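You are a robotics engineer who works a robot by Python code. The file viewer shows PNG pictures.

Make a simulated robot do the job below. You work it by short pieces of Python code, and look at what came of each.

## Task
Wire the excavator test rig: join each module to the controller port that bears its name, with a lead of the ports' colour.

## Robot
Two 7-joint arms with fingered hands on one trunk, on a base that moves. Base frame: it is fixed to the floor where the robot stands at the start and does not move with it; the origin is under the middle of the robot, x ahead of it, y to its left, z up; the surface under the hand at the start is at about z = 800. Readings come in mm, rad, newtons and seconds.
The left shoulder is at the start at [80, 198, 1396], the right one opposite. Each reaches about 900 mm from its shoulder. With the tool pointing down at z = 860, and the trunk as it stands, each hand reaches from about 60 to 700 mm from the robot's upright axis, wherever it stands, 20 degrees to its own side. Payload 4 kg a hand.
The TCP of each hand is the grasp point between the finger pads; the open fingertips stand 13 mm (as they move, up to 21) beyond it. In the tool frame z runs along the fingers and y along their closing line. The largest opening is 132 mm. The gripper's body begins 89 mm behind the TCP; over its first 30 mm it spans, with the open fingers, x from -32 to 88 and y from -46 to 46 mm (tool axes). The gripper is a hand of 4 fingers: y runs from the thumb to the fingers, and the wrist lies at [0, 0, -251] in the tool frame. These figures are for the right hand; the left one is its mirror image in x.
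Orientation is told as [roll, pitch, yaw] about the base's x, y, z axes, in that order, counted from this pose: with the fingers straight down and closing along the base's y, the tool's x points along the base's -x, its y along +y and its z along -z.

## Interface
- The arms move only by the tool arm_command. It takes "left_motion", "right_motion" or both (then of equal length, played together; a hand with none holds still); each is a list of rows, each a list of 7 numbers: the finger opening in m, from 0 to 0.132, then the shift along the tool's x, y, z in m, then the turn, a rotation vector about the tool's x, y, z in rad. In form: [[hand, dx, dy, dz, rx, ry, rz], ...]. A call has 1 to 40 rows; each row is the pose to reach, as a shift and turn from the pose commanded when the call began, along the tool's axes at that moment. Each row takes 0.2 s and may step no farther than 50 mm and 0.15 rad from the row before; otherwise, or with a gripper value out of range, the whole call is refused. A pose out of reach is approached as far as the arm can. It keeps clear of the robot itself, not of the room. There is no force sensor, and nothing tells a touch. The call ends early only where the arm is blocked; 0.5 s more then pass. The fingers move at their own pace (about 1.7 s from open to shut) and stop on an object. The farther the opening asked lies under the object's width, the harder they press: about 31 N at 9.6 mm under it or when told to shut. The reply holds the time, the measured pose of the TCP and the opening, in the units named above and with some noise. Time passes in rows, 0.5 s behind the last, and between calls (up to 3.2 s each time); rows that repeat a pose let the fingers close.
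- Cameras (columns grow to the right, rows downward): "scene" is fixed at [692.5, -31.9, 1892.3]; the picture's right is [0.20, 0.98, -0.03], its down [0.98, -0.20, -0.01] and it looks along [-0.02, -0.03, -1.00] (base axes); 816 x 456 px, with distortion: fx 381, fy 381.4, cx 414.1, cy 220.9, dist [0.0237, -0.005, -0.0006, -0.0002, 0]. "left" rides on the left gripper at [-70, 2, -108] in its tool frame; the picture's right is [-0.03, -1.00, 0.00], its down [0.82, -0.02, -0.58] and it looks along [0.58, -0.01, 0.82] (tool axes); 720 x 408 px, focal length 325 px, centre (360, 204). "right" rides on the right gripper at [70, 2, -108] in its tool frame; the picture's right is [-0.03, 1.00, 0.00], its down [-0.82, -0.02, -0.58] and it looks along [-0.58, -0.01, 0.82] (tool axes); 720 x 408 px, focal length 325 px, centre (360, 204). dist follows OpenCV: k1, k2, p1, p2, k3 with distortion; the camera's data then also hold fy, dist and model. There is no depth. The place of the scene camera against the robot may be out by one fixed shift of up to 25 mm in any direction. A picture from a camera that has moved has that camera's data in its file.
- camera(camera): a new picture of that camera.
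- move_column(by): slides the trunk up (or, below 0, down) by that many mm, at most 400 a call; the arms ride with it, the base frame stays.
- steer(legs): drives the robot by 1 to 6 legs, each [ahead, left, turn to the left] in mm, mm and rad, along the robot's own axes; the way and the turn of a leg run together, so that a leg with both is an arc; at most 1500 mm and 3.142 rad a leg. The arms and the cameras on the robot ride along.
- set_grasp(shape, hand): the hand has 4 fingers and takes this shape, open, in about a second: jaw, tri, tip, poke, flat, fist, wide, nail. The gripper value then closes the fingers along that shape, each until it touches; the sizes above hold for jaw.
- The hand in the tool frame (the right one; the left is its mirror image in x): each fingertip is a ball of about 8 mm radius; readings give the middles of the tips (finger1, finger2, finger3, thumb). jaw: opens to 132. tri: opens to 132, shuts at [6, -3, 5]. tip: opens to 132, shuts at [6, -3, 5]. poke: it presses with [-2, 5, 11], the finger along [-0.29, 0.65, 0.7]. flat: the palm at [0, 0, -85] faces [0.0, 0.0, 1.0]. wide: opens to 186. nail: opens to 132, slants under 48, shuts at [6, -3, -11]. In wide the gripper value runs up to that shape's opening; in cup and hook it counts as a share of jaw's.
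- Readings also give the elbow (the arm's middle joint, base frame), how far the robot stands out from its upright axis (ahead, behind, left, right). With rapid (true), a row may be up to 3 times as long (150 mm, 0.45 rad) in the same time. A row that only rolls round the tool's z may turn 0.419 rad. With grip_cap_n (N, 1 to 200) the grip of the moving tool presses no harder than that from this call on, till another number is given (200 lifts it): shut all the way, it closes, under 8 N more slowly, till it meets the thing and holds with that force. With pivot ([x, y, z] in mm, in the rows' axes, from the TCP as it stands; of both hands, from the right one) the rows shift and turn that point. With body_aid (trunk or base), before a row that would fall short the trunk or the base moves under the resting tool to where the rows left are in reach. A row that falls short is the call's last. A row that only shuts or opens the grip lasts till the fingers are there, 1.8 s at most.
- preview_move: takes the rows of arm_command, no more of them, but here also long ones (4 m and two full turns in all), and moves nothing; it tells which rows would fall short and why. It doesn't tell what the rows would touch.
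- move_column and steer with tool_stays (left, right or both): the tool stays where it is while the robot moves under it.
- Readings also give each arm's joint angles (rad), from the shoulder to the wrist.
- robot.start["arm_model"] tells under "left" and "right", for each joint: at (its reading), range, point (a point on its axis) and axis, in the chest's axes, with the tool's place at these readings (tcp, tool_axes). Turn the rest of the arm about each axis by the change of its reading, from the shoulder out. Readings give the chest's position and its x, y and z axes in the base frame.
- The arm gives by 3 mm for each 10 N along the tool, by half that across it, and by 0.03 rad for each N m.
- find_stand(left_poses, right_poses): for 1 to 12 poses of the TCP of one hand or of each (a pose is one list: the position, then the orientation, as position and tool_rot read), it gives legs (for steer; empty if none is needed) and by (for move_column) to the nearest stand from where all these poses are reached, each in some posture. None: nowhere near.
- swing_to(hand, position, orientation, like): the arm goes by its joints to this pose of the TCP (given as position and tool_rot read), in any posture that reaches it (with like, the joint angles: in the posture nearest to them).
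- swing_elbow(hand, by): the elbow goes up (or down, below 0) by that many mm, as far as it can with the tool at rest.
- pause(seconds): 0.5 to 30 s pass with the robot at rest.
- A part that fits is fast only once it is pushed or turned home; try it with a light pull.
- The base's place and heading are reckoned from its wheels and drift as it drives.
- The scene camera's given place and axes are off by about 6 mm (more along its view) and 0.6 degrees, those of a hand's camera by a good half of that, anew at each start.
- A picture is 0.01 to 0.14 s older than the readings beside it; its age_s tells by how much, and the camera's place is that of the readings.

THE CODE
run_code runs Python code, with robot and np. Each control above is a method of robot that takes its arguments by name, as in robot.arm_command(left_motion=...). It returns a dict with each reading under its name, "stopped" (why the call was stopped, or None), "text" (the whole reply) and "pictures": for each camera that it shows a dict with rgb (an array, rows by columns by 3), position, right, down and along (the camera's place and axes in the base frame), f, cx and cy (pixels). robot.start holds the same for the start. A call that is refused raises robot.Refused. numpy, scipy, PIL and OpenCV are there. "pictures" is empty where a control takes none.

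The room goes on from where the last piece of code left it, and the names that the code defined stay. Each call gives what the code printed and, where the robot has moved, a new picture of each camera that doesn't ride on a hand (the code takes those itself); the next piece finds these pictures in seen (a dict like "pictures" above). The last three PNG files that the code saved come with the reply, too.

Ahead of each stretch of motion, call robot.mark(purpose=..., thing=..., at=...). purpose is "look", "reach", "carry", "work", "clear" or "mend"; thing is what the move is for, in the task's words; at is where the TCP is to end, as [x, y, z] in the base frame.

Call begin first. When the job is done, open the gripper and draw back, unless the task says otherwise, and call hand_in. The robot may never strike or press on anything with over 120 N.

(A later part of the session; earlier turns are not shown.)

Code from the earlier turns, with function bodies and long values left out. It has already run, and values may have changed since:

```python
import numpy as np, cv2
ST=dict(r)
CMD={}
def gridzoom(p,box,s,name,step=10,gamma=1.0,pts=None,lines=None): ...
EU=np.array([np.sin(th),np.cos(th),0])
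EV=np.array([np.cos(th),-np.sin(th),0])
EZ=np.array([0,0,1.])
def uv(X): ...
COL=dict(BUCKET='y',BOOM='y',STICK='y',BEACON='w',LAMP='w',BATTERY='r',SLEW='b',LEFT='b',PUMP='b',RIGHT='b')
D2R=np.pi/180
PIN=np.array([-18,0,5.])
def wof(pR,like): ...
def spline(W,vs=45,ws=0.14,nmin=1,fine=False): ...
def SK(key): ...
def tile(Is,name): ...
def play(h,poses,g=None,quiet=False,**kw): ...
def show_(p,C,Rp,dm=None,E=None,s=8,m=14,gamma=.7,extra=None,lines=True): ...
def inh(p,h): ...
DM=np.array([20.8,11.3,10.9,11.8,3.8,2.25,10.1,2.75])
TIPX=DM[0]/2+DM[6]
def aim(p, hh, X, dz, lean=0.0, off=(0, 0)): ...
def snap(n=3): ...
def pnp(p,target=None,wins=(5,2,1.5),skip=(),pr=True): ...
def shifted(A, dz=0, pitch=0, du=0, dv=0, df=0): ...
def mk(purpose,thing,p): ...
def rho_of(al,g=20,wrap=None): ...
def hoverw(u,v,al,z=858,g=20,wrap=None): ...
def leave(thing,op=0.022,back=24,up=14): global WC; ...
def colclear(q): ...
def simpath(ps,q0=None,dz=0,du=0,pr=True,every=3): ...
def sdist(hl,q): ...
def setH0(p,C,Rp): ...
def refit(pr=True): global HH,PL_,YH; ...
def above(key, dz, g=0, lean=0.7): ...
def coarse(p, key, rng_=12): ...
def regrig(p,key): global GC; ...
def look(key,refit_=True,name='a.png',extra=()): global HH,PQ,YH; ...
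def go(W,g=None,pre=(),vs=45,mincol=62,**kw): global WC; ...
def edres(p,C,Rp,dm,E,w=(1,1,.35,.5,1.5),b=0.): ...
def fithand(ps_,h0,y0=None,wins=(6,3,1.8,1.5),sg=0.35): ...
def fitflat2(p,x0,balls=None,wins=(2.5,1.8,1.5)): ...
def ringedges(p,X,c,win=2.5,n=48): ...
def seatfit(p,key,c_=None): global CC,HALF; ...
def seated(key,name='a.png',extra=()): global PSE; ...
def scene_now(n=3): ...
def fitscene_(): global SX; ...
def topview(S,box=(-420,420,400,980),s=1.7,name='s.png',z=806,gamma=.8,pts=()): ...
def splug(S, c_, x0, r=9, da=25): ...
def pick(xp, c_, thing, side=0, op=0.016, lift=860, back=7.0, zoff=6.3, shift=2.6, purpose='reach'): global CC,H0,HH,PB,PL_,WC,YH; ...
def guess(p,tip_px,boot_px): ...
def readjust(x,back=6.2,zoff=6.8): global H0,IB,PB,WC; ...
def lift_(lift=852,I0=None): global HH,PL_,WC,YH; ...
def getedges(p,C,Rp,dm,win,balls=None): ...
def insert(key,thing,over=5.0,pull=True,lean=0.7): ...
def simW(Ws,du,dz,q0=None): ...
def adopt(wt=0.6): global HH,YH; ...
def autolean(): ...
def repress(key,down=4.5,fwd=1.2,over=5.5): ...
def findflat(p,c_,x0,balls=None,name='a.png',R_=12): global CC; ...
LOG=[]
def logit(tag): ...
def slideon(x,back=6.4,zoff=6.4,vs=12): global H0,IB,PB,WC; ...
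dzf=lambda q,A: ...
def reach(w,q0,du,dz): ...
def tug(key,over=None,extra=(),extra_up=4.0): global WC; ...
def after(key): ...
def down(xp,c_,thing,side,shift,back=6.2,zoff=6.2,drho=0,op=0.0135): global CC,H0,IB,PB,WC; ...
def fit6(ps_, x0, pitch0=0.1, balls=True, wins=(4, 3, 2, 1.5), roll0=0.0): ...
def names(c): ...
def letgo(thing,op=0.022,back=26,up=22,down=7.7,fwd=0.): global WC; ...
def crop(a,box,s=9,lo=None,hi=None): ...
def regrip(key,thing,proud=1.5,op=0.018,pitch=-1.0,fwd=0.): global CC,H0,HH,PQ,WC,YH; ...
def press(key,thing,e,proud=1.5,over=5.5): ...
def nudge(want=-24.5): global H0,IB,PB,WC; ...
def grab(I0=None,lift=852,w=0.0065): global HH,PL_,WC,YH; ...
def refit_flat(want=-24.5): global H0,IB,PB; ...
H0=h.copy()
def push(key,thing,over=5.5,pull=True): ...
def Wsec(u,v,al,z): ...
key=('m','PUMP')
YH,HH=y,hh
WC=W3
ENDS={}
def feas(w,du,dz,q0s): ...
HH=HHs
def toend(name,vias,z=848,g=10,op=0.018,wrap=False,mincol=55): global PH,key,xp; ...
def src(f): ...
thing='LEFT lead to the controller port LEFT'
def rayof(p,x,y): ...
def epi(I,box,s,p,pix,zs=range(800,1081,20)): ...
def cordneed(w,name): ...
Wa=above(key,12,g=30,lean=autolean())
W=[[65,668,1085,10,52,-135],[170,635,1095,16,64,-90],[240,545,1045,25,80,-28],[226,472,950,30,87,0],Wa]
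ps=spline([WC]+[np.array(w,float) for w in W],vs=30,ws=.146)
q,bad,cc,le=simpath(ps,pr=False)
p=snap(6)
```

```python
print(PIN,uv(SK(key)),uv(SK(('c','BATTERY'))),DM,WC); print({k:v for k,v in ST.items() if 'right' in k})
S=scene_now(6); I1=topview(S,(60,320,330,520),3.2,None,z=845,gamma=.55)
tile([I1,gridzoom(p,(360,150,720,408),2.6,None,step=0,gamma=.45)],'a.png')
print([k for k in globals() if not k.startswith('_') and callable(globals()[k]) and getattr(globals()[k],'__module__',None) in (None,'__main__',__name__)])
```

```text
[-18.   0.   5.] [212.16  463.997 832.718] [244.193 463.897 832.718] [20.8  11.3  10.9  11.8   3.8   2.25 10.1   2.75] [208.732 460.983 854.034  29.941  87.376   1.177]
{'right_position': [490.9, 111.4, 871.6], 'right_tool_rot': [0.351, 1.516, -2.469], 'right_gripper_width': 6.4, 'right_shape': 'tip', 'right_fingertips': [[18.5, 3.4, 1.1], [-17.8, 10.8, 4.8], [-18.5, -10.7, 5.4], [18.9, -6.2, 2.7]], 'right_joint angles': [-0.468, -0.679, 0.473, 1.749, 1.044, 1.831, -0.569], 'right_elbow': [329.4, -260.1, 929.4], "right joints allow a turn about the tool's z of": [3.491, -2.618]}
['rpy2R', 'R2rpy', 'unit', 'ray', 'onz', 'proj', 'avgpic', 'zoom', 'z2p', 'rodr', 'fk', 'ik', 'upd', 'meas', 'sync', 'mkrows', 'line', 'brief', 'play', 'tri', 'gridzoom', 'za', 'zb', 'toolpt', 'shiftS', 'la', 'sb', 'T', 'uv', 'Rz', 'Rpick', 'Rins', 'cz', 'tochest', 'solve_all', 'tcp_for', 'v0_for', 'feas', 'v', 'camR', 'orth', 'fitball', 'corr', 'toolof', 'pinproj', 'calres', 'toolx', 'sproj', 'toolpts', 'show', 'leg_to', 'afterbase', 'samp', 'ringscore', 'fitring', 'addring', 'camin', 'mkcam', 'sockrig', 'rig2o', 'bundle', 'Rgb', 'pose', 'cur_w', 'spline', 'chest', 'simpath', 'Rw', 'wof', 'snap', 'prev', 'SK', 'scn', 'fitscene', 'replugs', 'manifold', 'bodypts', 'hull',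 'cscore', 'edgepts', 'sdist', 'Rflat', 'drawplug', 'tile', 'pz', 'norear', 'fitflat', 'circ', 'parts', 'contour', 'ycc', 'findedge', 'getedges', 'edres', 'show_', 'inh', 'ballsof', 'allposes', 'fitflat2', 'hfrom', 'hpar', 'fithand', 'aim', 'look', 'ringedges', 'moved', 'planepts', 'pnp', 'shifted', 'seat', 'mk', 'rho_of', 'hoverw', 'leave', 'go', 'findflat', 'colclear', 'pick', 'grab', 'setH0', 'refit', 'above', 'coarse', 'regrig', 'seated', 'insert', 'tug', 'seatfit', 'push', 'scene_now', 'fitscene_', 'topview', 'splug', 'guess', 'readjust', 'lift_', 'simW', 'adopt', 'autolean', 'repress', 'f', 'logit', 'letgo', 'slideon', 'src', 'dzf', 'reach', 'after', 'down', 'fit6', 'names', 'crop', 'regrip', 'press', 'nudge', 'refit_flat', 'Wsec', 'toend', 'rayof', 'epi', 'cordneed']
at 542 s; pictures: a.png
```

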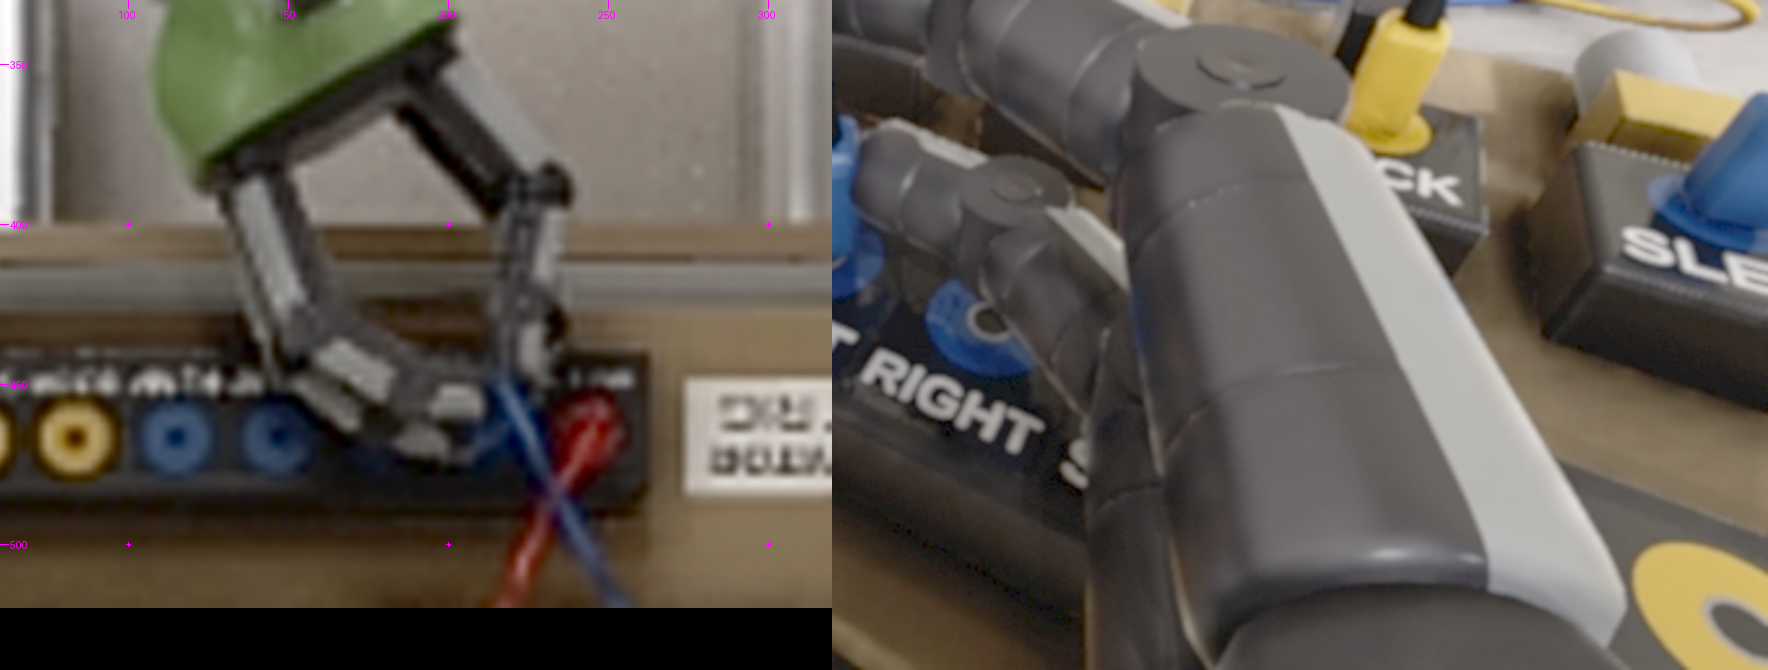

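```python
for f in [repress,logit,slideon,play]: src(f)
q,Cs,Rs,z,gap=seatfit(p,key); print(z,gap); C,Rp=inh(q,HH); print(uv(C-Cs),uv(Rp[:,0]))
try: print(LOG[-12:])
except Exception as ex: print(ex)
```

```text
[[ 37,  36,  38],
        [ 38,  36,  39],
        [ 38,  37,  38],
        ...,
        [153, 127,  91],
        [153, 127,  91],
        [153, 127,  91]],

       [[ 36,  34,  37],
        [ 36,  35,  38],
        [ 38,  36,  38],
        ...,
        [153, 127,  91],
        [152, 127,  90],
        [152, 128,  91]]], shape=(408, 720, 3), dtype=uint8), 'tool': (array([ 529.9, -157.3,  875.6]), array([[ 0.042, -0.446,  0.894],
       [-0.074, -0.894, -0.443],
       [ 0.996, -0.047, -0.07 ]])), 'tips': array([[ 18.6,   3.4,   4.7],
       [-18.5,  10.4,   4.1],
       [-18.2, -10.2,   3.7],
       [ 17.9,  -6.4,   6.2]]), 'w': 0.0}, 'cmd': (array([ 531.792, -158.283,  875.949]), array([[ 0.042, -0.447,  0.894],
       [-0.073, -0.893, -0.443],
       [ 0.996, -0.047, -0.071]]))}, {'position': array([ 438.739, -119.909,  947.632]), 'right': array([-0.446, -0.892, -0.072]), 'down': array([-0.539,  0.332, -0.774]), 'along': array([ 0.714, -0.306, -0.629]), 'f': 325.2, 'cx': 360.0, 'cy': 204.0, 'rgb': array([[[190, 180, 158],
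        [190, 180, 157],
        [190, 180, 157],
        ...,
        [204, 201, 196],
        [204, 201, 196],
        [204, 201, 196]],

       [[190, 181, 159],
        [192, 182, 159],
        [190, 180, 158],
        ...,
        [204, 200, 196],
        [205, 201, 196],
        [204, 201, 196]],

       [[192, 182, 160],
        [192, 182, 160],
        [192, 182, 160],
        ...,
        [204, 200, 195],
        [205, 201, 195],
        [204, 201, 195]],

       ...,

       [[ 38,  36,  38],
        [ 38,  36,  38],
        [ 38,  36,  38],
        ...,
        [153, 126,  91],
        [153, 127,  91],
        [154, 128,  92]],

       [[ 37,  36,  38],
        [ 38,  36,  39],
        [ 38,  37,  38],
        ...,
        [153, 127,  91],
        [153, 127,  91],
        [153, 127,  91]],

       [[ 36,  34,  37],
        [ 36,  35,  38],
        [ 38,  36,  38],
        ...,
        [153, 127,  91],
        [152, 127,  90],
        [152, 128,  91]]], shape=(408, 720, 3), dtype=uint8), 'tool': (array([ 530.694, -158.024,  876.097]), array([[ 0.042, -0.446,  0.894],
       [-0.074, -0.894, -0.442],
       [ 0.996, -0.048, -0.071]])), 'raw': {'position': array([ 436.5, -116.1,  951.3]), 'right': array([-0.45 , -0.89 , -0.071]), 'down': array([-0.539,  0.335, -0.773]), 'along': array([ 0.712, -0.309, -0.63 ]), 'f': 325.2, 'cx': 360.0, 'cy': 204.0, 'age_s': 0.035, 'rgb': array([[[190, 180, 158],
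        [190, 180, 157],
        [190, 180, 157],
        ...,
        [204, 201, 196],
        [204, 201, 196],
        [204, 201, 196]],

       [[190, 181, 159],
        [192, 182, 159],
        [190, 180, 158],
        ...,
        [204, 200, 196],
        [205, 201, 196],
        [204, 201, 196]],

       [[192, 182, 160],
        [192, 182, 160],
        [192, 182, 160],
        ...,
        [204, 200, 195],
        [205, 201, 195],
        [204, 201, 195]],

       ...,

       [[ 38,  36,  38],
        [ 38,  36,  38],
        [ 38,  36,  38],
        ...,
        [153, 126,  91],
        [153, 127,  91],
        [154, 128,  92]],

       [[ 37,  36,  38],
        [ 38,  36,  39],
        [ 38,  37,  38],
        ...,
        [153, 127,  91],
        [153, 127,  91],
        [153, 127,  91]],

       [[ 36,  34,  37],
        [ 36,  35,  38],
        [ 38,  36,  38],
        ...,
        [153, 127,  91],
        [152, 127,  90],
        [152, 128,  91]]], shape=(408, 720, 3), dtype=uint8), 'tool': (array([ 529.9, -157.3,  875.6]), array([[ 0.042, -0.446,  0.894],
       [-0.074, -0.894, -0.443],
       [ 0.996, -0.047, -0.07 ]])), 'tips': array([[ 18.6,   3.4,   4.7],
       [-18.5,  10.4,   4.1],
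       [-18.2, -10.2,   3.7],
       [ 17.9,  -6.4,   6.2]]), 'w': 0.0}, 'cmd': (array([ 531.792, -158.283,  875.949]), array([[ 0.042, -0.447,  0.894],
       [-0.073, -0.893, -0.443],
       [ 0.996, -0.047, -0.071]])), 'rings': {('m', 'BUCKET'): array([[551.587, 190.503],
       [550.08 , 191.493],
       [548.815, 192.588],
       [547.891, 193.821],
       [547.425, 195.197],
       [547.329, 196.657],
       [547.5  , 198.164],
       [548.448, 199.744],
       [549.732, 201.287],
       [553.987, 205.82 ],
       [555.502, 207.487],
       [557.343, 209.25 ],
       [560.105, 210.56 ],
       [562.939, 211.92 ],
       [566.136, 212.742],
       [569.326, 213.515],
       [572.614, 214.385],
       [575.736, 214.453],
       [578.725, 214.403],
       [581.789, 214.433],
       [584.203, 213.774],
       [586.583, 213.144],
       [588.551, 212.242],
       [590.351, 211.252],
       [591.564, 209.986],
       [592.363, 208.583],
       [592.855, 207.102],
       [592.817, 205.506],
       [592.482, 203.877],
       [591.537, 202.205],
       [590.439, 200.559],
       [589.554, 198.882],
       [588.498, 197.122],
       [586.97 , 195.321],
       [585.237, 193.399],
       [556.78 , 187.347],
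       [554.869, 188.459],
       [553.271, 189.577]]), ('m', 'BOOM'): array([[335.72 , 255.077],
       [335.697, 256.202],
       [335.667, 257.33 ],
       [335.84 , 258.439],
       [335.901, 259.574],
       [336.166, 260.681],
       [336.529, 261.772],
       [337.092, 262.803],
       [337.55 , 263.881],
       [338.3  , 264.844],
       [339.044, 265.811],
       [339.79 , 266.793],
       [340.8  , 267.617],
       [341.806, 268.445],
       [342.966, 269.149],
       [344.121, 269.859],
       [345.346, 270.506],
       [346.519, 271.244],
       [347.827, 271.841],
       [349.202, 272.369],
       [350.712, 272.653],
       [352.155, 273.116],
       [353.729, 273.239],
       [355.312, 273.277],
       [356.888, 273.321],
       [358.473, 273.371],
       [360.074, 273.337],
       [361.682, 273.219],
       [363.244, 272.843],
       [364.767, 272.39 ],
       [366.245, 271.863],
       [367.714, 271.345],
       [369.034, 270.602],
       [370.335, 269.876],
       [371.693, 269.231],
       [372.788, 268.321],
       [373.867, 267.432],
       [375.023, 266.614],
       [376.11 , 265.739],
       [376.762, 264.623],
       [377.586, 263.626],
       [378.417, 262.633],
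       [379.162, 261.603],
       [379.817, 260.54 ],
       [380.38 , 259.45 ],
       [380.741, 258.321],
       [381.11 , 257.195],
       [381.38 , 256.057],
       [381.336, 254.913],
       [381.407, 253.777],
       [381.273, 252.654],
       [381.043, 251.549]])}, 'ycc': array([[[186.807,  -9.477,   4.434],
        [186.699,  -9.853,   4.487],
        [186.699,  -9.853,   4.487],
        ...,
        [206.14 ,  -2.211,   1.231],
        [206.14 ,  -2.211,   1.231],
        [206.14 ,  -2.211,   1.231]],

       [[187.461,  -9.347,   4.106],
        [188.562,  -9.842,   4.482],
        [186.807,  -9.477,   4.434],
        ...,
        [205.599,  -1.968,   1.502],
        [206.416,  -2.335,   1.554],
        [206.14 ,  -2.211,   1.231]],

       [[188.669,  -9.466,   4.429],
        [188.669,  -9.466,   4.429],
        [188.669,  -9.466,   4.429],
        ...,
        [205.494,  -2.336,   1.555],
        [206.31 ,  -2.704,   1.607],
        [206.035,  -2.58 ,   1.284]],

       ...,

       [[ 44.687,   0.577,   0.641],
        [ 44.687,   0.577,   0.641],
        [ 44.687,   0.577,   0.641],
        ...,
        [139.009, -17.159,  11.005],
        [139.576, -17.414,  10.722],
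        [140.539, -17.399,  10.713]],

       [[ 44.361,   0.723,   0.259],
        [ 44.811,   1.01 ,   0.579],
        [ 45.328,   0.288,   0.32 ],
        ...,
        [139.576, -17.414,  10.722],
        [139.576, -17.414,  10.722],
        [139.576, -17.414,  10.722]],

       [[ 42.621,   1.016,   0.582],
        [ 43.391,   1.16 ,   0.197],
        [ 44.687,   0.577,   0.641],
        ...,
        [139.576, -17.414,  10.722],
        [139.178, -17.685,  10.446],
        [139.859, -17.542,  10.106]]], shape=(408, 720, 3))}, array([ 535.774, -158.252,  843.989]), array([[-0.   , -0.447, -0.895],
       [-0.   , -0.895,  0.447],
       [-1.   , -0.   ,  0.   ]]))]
at 542 s; pictures: none, as the robot has not moved
```

```python
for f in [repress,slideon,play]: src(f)
print(z,gap,uv(C-Cs),uv(Rp[:,0]))
```

```text
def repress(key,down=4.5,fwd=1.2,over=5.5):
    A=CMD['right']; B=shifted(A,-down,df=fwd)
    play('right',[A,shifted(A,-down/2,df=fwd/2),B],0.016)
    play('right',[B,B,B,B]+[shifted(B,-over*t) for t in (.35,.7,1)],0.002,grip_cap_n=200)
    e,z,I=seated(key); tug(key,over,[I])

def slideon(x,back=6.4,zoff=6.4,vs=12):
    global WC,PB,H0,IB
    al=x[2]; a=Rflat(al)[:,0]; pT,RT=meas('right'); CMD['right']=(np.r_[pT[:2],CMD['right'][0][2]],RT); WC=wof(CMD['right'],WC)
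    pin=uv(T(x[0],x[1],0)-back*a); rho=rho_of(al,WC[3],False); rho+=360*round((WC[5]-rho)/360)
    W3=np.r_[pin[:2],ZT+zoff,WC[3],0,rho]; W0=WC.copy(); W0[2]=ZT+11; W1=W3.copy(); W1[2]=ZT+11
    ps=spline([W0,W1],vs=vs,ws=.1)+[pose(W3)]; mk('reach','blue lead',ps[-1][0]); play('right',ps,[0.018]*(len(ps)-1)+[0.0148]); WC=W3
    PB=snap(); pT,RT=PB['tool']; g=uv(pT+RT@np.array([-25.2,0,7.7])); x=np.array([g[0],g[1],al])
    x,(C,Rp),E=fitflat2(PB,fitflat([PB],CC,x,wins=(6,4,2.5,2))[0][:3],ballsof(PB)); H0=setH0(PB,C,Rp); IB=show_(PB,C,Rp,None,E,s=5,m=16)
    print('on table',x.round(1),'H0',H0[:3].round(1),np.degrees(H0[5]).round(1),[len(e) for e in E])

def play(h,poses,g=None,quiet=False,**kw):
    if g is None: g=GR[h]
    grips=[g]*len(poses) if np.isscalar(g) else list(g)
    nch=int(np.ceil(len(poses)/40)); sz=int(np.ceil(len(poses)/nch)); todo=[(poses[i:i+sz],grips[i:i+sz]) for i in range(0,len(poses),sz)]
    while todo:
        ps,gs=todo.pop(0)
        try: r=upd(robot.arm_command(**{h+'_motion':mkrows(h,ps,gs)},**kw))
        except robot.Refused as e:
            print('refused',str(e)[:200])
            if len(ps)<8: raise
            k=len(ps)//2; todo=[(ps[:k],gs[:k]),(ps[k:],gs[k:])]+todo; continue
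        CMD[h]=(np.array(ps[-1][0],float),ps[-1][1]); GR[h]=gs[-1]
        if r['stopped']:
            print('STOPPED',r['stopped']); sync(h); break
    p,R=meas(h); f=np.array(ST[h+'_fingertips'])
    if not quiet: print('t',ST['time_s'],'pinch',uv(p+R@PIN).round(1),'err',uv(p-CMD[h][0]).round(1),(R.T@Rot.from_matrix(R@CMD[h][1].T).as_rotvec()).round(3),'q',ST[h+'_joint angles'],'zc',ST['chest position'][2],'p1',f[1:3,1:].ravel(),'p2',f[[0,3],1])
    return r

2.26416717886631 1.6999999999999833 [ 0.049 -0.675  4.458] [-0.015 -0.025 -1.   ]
at 542 s; pictures: none, as the robot has not moved
```

```python
A=CMD['right']; B=shifted(A,-3.2,-0.6,0,0.3); mk('mend',thing,B[0])
play('right',[shifted(A,-1.8),B,B],[0.002,0.016,0.016],grip_cap_n=200); WC=wof(B,WC)
p=snap(5); PQ,Cs,Rs,z,gap=seatfit(p,key); pT,RT=PQ['tool']; print('free',z,gap,'pinch - socket',uv(pT+RT@PIN-SK(key)), 'lateral',(pT+RT@PIN-SK(key))@Rs[:,1],'fwd',(pT+RT@PIN-SK(key))@Rs[:,2])
tile([show_(PQ,Cs,Rs,None,None,s=6,m=14),gridzoom(p,(240,130,480,320),3.6,None,step=0,gamma=.6)],'a.png')
```

```text
t 542.8 pinch [210.9 461.9 850.6] err [ 2.3  0.6 -0.2] [ 0.001 -0.004 -0.003] q [-0.466, -0.668, 0.464, 1.731, 1.031, 1.827, -0.559] zc 1231.3 p1 [ 16.1   6.7 -17.    5.9] p2 [ 18.5 -17. ]
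free 0.961063975564533 1.799999999999983 pinch - socket [-0.605 -1.505 19.583] lateral -0.22985837061774889 fwd 1.6052613330500756
at 543 s; pictures: scene, a.png
```

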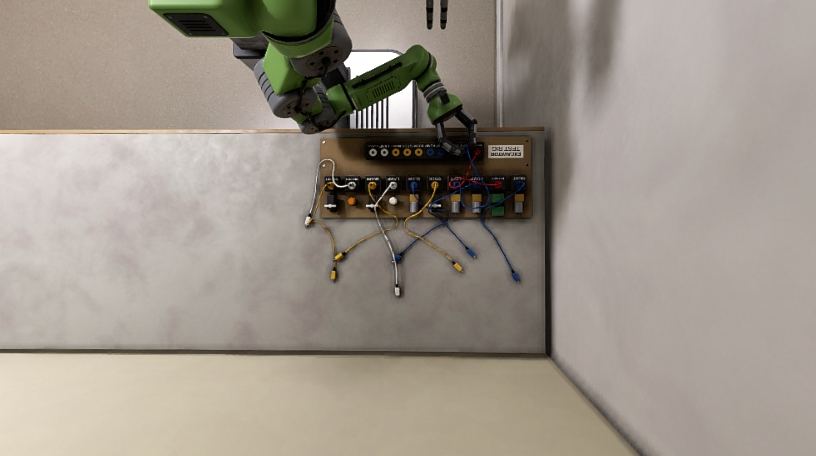

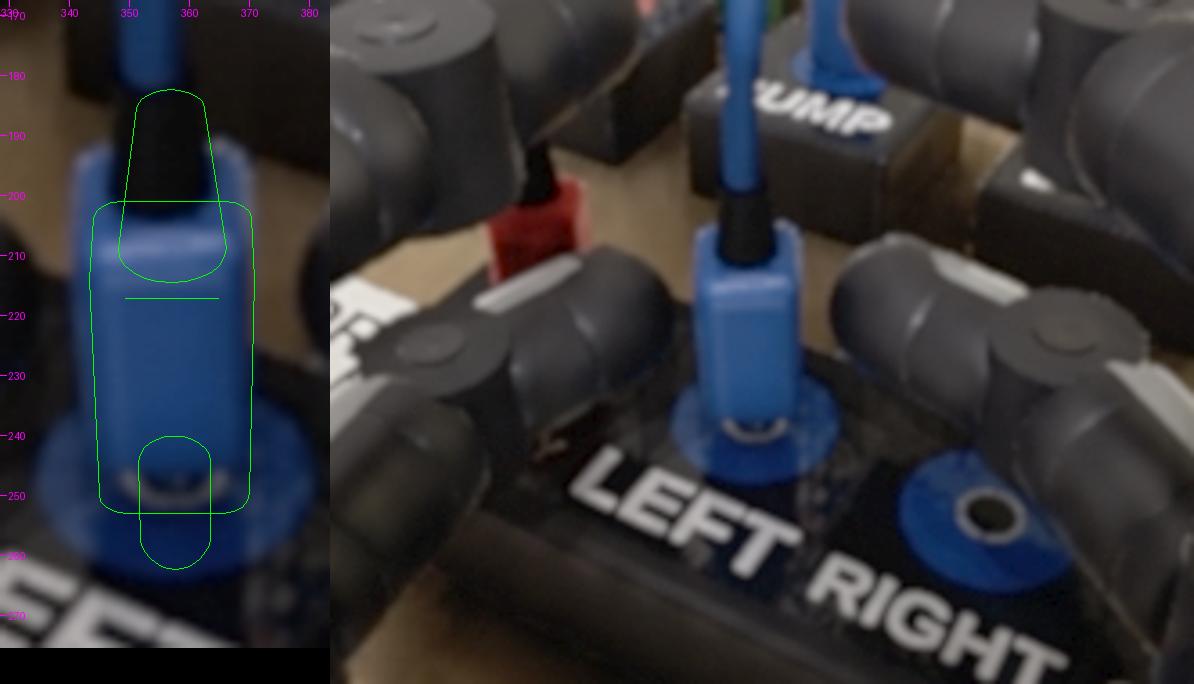

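```python
A=shifted(CMD['right'],0.8,0,0.5,1.2)
play('right',[A,A],0.002,grip_cap_n=12)
p=snap(5); PQ,Cs,Rs,z,gap=seatfit(p,key); pT,RT=PQ['tool']; print('held',z,gap,'pinch - socket',uv(pT+RT@PIN-SK(key)))
tile([show_(PQ,Cs+EZ*4,Rs,None,None,s=6,m=14),gridzoom(p,(240,130,480,320),3.6,None,step=0,gamma=.6)],'a.png')
```

```text
t 543.7 pinch [210.4 463.6 853.8] err [1.2 1.2 2.2] [ 0.001 -0.004 -0.003] q [-0.459, -0.674, 0.466, 1.738, 1.037, 1.817, -0.557] zc 1231.4 p1 [ 13.3   5.7 -12.7   6. ] p2 [ 9. -7.]
held 6.001634620523523 2.299999999999981 pinch - socket [-0.871  0.111 21.338]
at 544 s; pictures: scene, a.png
```

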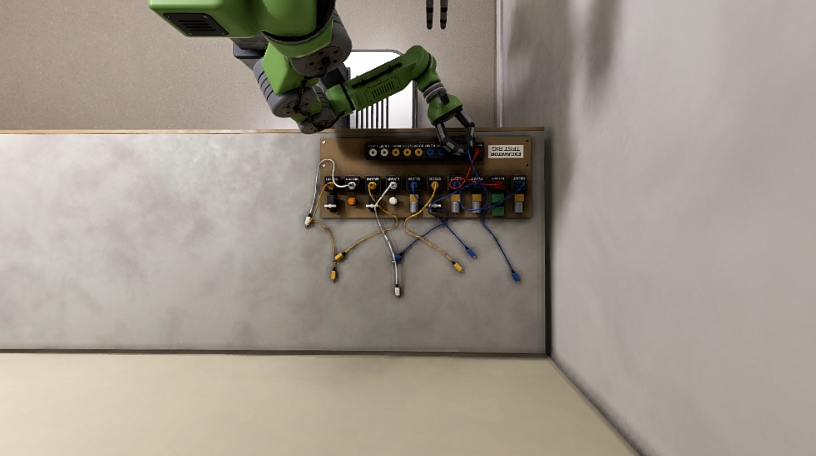

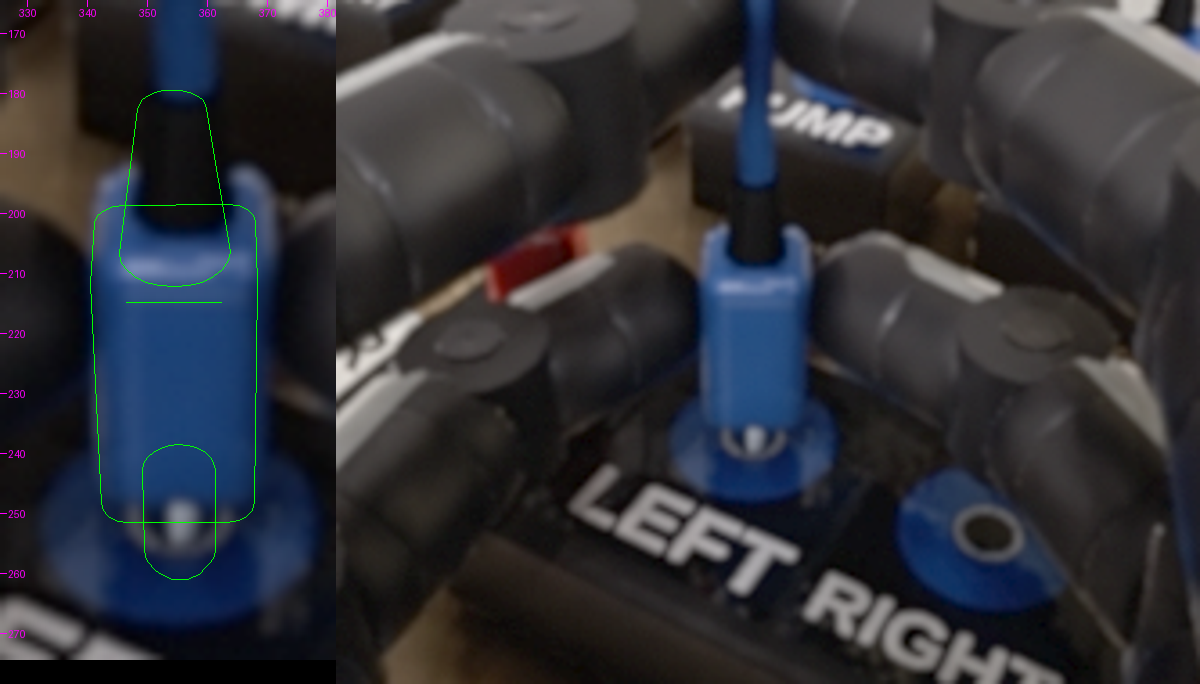

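```python
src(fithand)
p=snap(6); print(p['tips'] if 'tips' in p else p['raw']['tips']); PQ=pnp(p,key)
H0=np.array([-22.,0,7.,0,0,0]); HALF=key
for y0 in ([0,0,0,0,0,0],[1,0,0,0,-.1,0],[1,0,0,0,.1,0]):
    y,hh,E=fithand([p],H0,np.array(y0,float),wins=(4,3,2,1.5)); C,Rp=inh(PQ,hh)
    print(hh[:3].round(2),np.degrees(hh[3:]).round(1),'tip',uv(C+Rp[:,0]*TIPX-SK(key)).round(2),'axis',np.degrees(uv(Rp[:,0])[:2]).round(1),[len(e) for e in E])
HALF=None
tile([show_(PQ,C,Rp,None,E,s=7,m=14),gridzoom(p,(300,150,410,290),5.5,None,step=0,gamma=.6)],'a.png')
```

```text
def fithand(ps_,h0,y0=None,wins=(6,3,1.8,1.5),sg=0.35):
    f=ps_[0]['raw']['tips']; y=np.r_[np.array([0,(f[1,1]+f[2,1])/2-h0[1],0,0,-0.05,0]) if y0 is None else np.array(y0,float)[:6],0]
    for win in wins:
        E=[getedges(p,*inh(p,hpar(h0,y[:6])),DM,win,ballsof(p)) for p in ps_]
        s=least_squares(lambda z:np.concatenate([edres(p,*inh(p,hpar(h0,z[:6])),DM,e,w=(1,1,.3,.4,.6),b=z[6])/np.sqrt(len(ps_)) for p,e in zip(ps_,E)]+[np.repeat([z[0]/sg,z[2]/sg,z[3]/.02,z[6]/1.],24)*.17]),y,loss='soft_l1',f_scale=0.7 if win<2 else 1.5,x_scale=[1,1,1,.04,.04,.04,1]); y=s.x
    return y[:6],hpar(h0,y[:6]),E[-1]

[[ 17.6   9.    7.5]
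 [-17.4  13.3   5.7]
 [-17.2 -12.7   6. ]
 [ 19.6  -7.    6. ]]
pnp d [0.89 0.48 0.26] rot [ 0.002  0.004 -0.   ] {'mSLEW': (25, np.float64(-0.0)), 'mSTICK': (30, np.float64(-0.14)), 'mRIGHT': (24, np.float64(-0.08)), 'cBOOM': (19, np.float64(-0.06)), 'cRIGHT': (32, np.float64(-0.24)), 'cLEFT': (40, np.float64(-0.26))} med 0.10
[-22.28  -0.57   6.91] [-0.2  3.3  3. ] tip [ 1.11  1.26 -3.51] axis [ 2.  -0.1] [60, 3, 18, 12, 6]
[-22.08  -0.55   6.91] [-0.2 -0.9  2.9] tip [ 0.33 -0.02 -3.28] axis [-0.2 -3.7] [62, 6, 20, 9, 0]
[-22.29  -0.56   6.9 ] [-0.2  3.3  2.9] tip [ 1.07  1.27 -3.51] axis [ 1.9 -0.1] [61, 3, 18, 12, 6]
at 544 s; pictures: a.png
```

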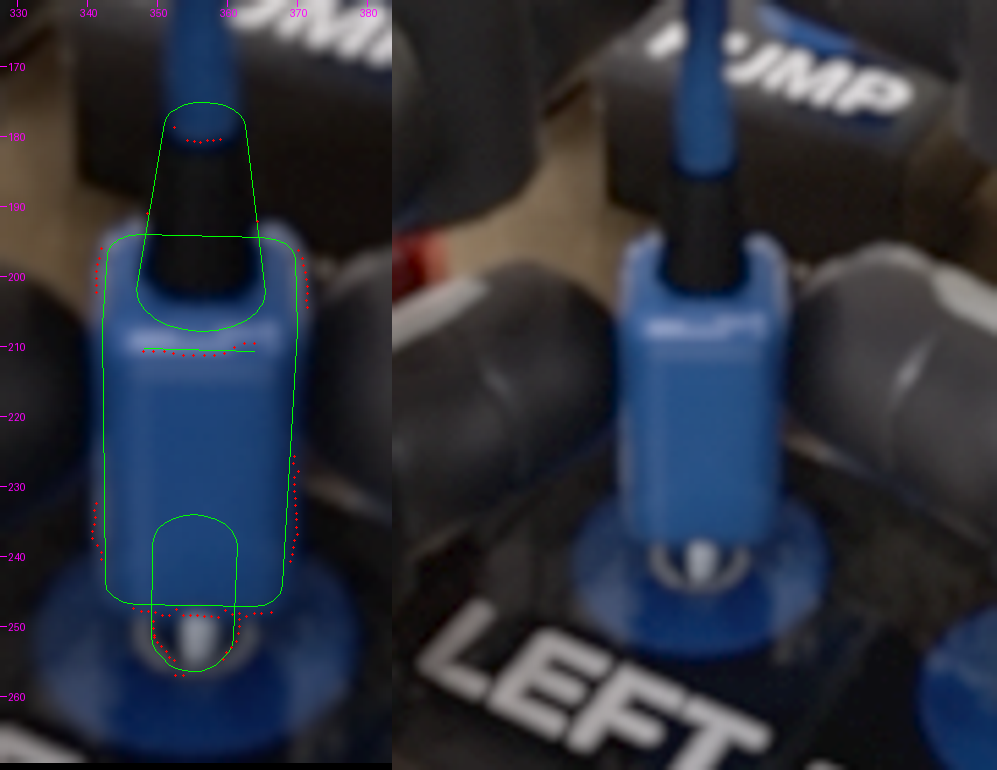

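```python
r_=robot.camera(camera='right'); print({k:v for k,v in r_.items() if k not in('pictures','text') and ('right' in k or 'time' in k)}); print(r_['text'][:600])
```

```text
{}
taken
at 544 s; pictures: none, as the robot has not moved
```

```python
HH=np.array([-22.2,-0.56,6.9,0,0.03,0.05]); H0=HH.copy(); YH=np.zeros(6)
def stateI(key,name='a.png',extra=()):
    global PSE
    PSE=snap(5); q,Cs,Rs,z,gap=seatfit(PSE,key); C,Rp=inh(q,HH); e=uv(C+Rp[:,0]*TIPX-SK(key)); pT,RT=q['tool']
    print('tip if no slip',e.round(2),'centre off',uv(C-Cs).round(2),'pinch off',uv(pT+RT@PIN-SK(key)).round(2),' boot %.2f front %.2f'%(z,gap))
    tile(list(extra)+[show_(q,Cs,Rs,None,None,s=6,m=14),gridzoom(PSE,(300,160,410,290),5.2,None,step=0,gamma=.6)],name); return uv(C-Cs)
A=CMD['right']; D=5.5+6.0; mk('work',thing,shifted(A,-D)[0])
play('right',[A]+[shifted(A,-D*t,pp) for t,pp in((.15,0),(.35,.2),(.55,.5),(.72,.8),(.87,1.0),(1,1.1))],0.002,grip_cap_n=200)
co=stateI(key)
```

```text
t 545.5 pinch [211.6 463.2 846.9] err [2.3 0.5 6.7] [-0.006  0.014  0.   ] q [-0.457, -0.658, 0.459, 1.719, 1.04, 1.82, -0.546] zc 1232.3 p1 [ 11.    5.1 -10.    5.1] p2 [ 4.8 -0.6]
tip if no slip [ 1.05  0.11 -9.7 ] centre off [ 0.69  0.75 -0.81] pinch off [-0.56 -0.49 15.09]  boot -1.66 front 1.05
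at 545 s; pictures: scene, a.png
```

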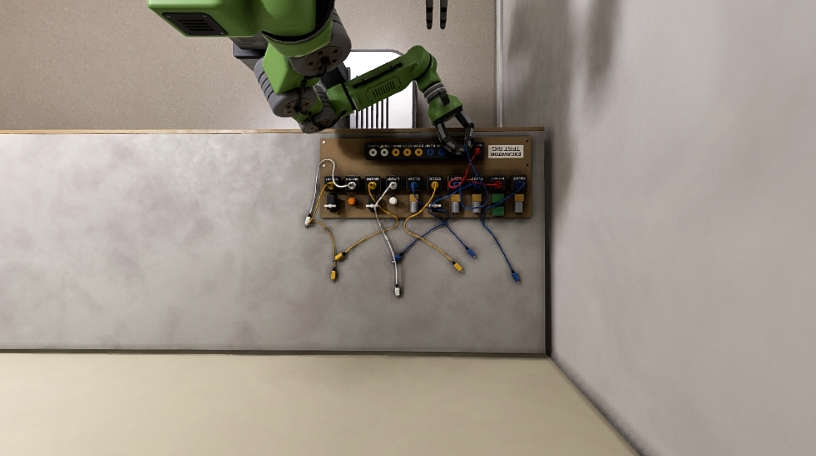

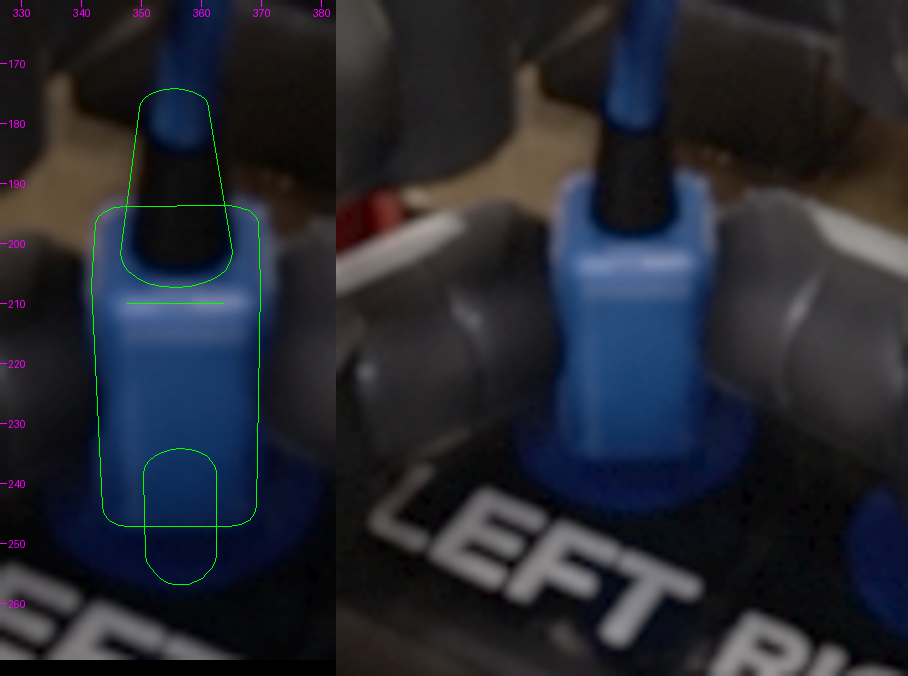

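```python
tug(key)
```

```text
t 546.5 pinch [211.3 462.5 847.9] err [ 2.1  0.1 -0.9] [-0.004 -0.004  0.001] q [-0.459, -0.672, 0.468, 1.738, 1.054, 1.824, -0.559] zc 1231.4 p1 [ 11.    5.1 -10.6   5.7] p2 [ 4.9 -2.1]
hand: tip if no slip [ 0.36  0.35 -8.66]  boot -1.05 front 1.25 rings 7
push gave 5.2, pull gives -2.5
at 546 s; pictures: scene, a.png
```

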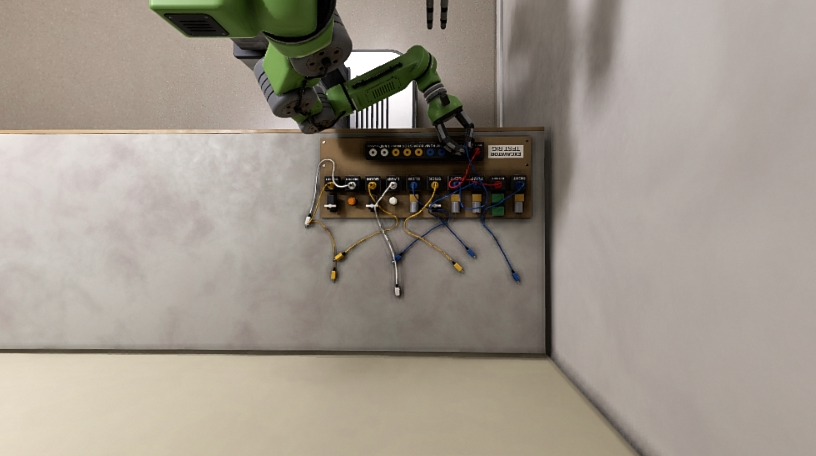

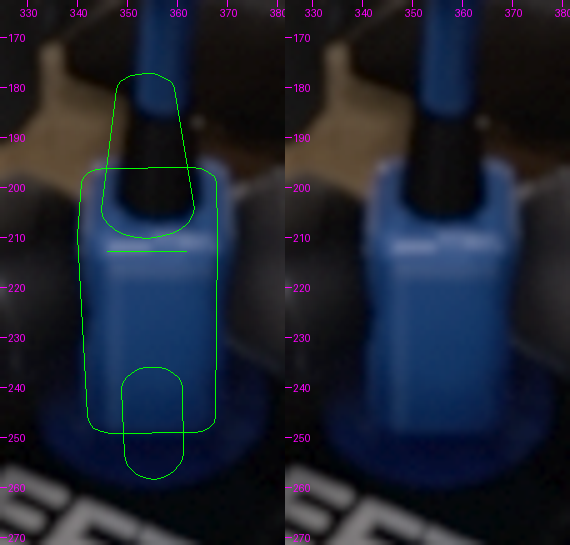

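```python
letgo(thing,op=0.018,fwd=0,down=8); I=after(key); p=snap(4); S=scene_now(4)
tile([I,gridzoom(p,(0,0,720,408),1.4,None,step=0,gamma=.7)],'a.png'); topview(S,(-100,440,400,900),2.2,'s.png')
```

```text
t 549.1 pinch [196.3 441.  869.6] err [0.1 1.  3.5] [-0.    -0.    -0.001] q [-0.583, -0.712, 0.518, 1.796, 0.986, 2.004, -0.712] zc 1231.9 p1 [ 16.5   5.  -17.1   5.7] p2 [ 17.7 -17.2]
free plug: boot -1.02 front 1.50
at 549 s; pictures: scene, a.png, s.png
```

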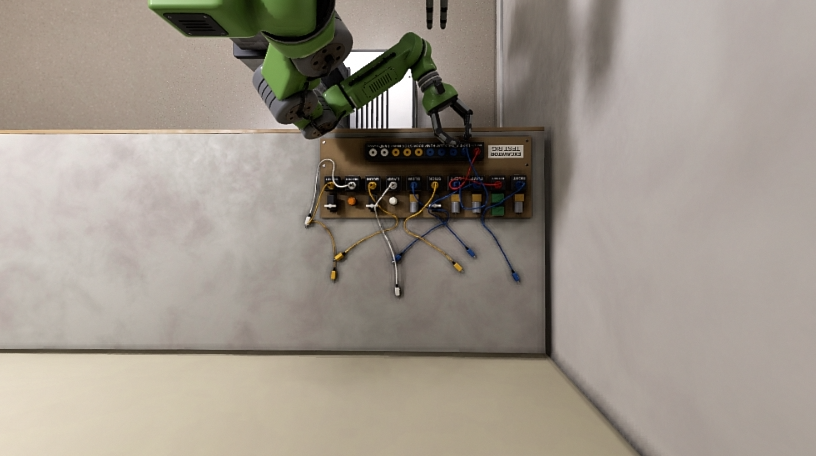

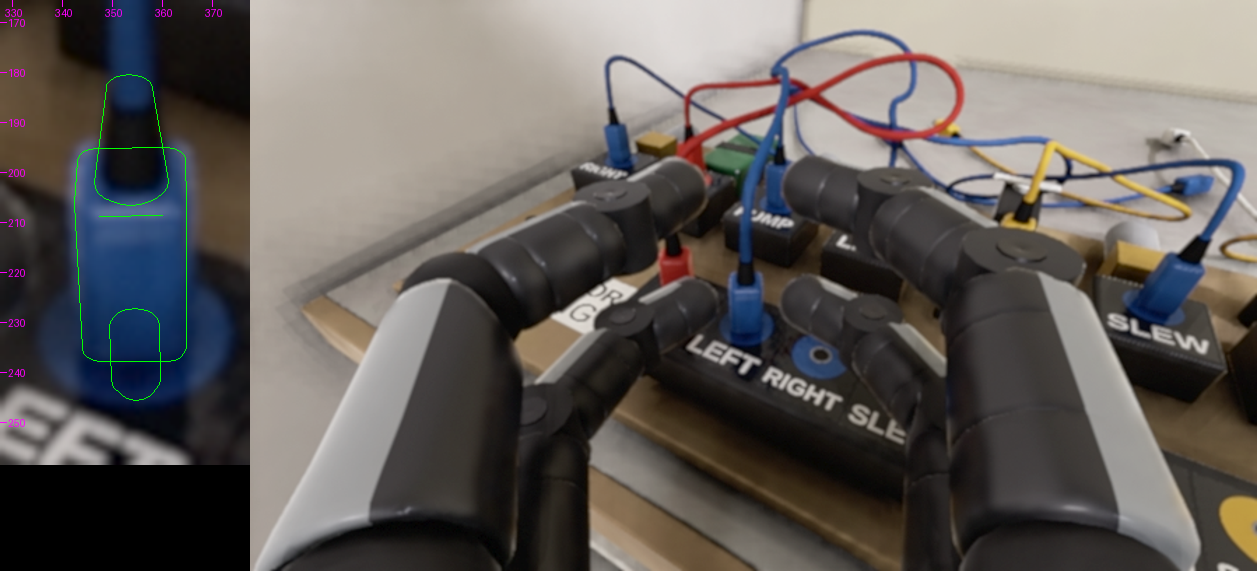

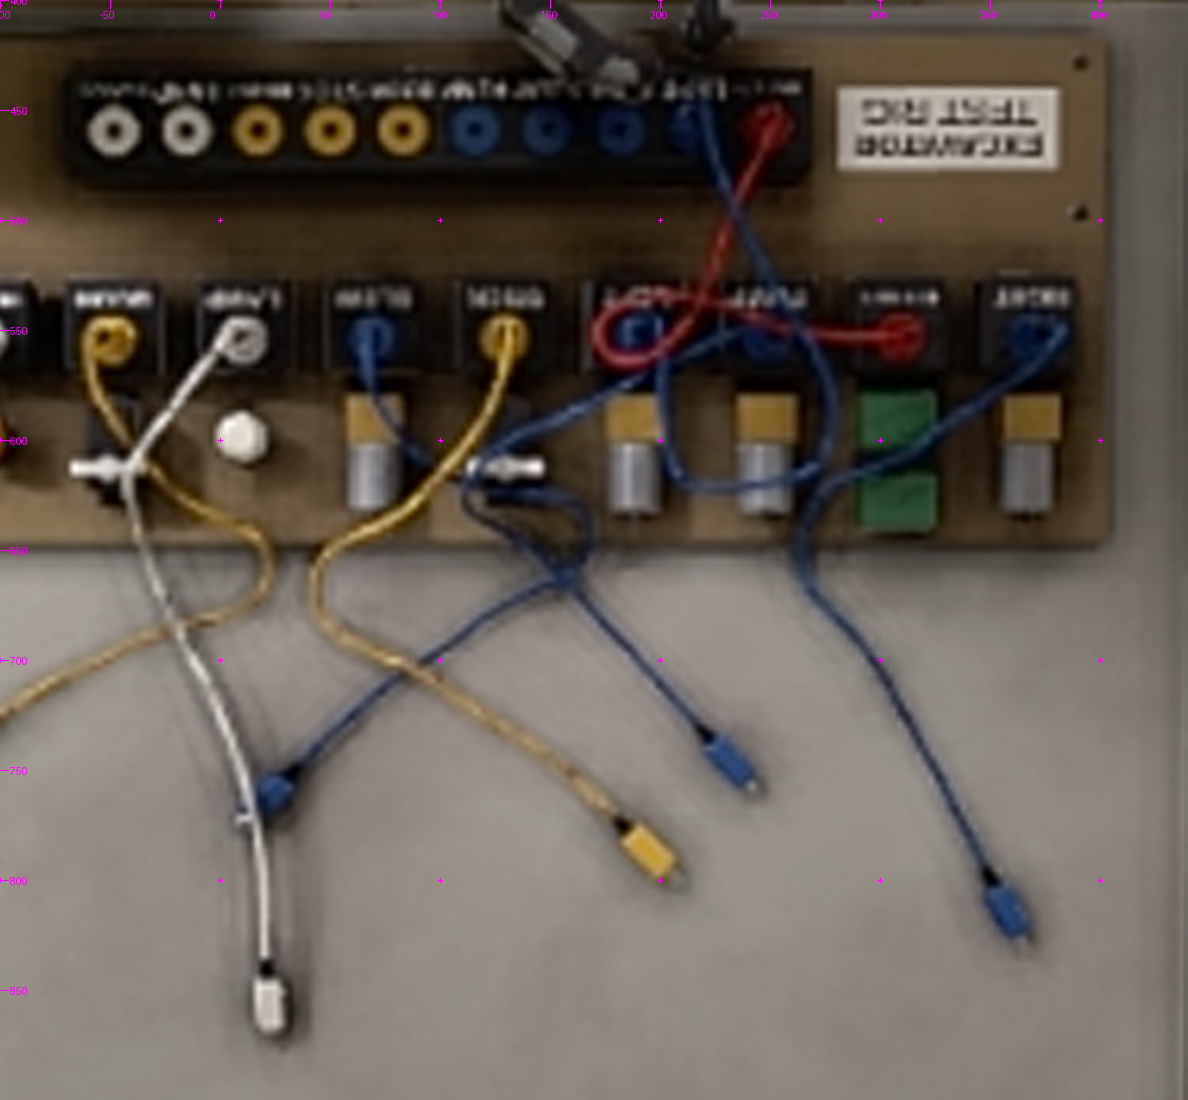

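```python
p=snap(8); q=pnp(p,key,pr=False)
def homeI(q,k,yaw=0,s=8,m=8,lines=True):
    X=SK(k); f=EU*np.sin(yaw*D2R)+EV*np.cos(yaw*D2R); yv=np.cross(f,-EZ); Rs=np.stack([-EZ,yv,np.cross(-EZ,yv)],1); Cs=X+EZ*(TIPX-8.9)
    return show_(q,Cs,Rs,None,None,s=s,m=m,lines=lines)
tile([homeI(q,('m',n_),10,lines=l) for n_ in ['RIGHT','PUMP','SLEW'] for l in (True,False)],'a.png')
```

```text
at 549 s; pictures: none, as the robot has not moved
```

View /tmp/a.png

```text
The path /tmp/a.png does not exist. Please provide a valid path.
```

```python
import os; print(os.getcwd()); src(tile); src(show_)
Is=[homeI(q,('m',n_),10,lines=l) for n_ in ['RIGHT','PUMP','SLEW'] for l in (True,False)]; print([i.size for i in Is]); tile(Is,'b.png')
```

```text
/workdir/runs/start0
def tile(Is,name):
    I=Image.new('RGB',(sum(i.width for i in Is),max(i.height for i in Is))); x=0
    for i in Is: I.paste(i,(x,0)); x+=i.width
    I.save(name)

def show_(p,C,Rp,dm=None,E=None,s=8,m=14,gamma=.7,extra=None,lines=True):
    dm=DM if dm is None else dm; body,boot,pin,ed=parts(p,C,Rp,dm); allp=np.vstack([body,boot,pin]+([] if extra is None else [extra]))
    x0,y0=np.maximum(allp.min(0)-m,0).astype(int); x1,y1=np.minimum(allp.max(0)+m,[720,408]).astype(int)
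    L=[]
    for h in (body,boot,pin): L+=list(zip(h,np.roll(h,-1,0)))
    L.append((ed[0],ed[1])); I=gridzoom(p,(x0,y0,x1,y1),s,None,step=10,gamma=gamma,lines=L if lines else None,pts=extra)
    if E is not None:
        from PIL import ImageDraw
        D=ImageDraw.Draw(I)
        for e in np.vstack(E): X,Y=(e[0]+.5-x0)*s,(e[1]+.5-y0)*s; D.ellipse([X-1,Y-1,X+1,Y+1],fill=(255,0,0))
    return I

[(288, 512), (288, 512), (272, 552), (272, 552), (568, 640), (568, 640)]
at 549 s; pictures: none, as the robot has not moved
```

```python
Is=[homeI(q,('m',n_),10,s=6.5,lines=l) for n_ in ['RIGHT','PUMP','SLEW'] for l in (True,False)]; tile(Is,'a.png')
```

```text
at 549 s; pictures: a.png
```

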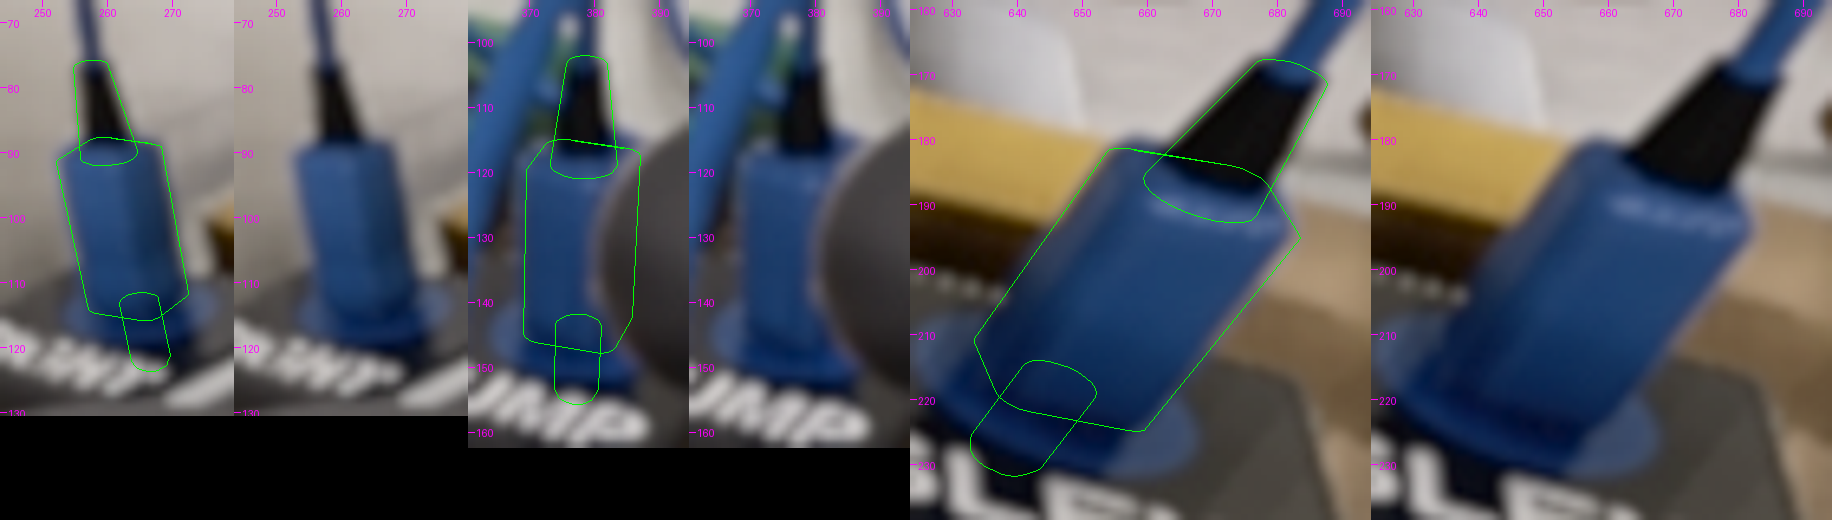

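```python
pix=[((a-250)/1.4,b/1.4) for a,b in [(782,72),(820,42),(862,32),(905,48),(913,80),(895,105),(925,57)]]
box=(130,330,430,680); I=topview(S,box,3.6,None,gamma=.65); epi(I,box,3.6,p,pix,zs=range(880,1021,20)).save('a.png')
ENDS['RIGHT']=splug(S,COL['RIGHT'],np.array(ENDS['RIGHT'],float),8,15); print(ENDS['RIGHT'])
Wh=hoverw(*ENDS['RIGHT'],z=848,g=10); Wl=Wh.copy(); Wl[2]=807; print(Wh)
Wr=np.array([178,463,870,30,88,0.]); Wr2=Wr.copy(); Wr2[2]=843
for du,dz in((0,0),(0,-50),(0,-70),(40,0),(55,0),(70,0)):
    for g in (10,25):
        Wh=hoverw(*ENDS['RIGHT'],z=848,g=g); Wl=Wh.copy(); Wl[2]=807
        W1=[WC,[200,438,935,24,84,0],[240,490,1010,12,76,-12],[305,610,1015,8,52,-55],[345,730,935,10,20,Wh[5]*.75],Wh,Wl]
        q,bad,cc,le=simpath(spline([np.array(w,float) for w in W1],vs=45,ws=.146),du=du,dz=dz,pr=False)
        W2=[Wl,Wh,[350,770,920,14,14,Wh[5]+5],[345,690,1020,18,42,-125],[310,590,1050,20,68,-70],[250,500,1020,24,82,-18],[198,466,945,30,87,0],Wr,Wr2]
        q2,bad2,cc2,le2=simpath(spline([np.array(w,float) for w in W2],vs=45,ws=.146),q0=q,du=du,dz=dz,pr=False)
        print(du,dz,g,bad,round(cc),q.round(2),'|',bad2,round(cc2),round(le2),q2.round(2))
```

```text
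[357.  813.   29.5]
[ 353.553  806.908  848.      10.       0.    -160.5  ]
0 0 10 2 94 [ 0.8   1.37 -0.25  0.26  2.66  1.65  1.33] | 29 184 958 [-0.48  0.74 -0.43  0.05  0.64  2.42  0.29]
0 0 25 2 94 [ 0.8   1.37 -0.25  0.26  2.66  1.65  1.33] | 30 184 958 [-0.48  0.74 -0.43  0.05  0.64  2.42  0.29]
0 -50 10 0 98 [ 0.8   1.39 -0.21  0.33  2.57  1.81  1.25] | 28 203 1160 [-0.2   2.14 -0.43  0.05  1.14  2.65 -1.29]
0 -50 25 0 98 [ 0.8   1.39 -0.21  0.33  2.57  1.81  1.25] | 29 203 1160 [-0.2   2.14 -0.43  0.05  1.14  2.65 -1.29]
0 -70 10 0 99 [ 0.8   1.37 -0.26  0.5   2.5   1.97  1.18] | 0 92 860 [-0.55 -0.74  0.39  2.04  0.97  1.95 -0.76]
0 -70 25 0 99 [ 0.8   1.37 -0.26  0.5   2.5   1.97  1.18] | 0 91 863 [-0.55 -0.76  0.43  2.02  0.97  1.95 -0.75]
40 0 10 0 84 [ 0.85  1.1  -0.2   0.74  2.48  2.    1.11] | 0 96 905 [-0.7  -0.6  -0.    2.08  0.87  2.16 -0.65]
40 0 25 0 84 [ 0.85  1.11 -0.21  0.74  2.48  2.    1.11] | 0 96 905 [-0.7  -0.6  -0.    2.08  0.87  2.16 -0.65]
55 0 10 0 80 [ 0.87  1.03 -0.18  0.85  2.43  2.09  1.04] | 0 94 905 [-0.77 -0.63 -0.01  2.1   0.81  2.28 -0.7 ]
55 0 25 0 80 [ 0.87  1.04 -0.2   0.86  2.43  2.09  1.04] | 0 94 905 [-0.77 -0.63 -0.01  2.1   0.81  2.28 -0.7 ]
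70 0 10 0 75 [ 0.89  0.97 -0.18  0.94  2.38  2.17  0.98] | 0 92 904 [-0.86 -0.65 -0.03  2.12  0.71  2.44 -0.79]
70 0 25 0 75 [ 0.89  0.98 -0.19  0.95  2.38  2.17  0.98] | 0 92 904 [-0.86 -0.65 -0.03  2.12  0.71  2.44 -0.79]
at 549 s; pictures: a.png
```

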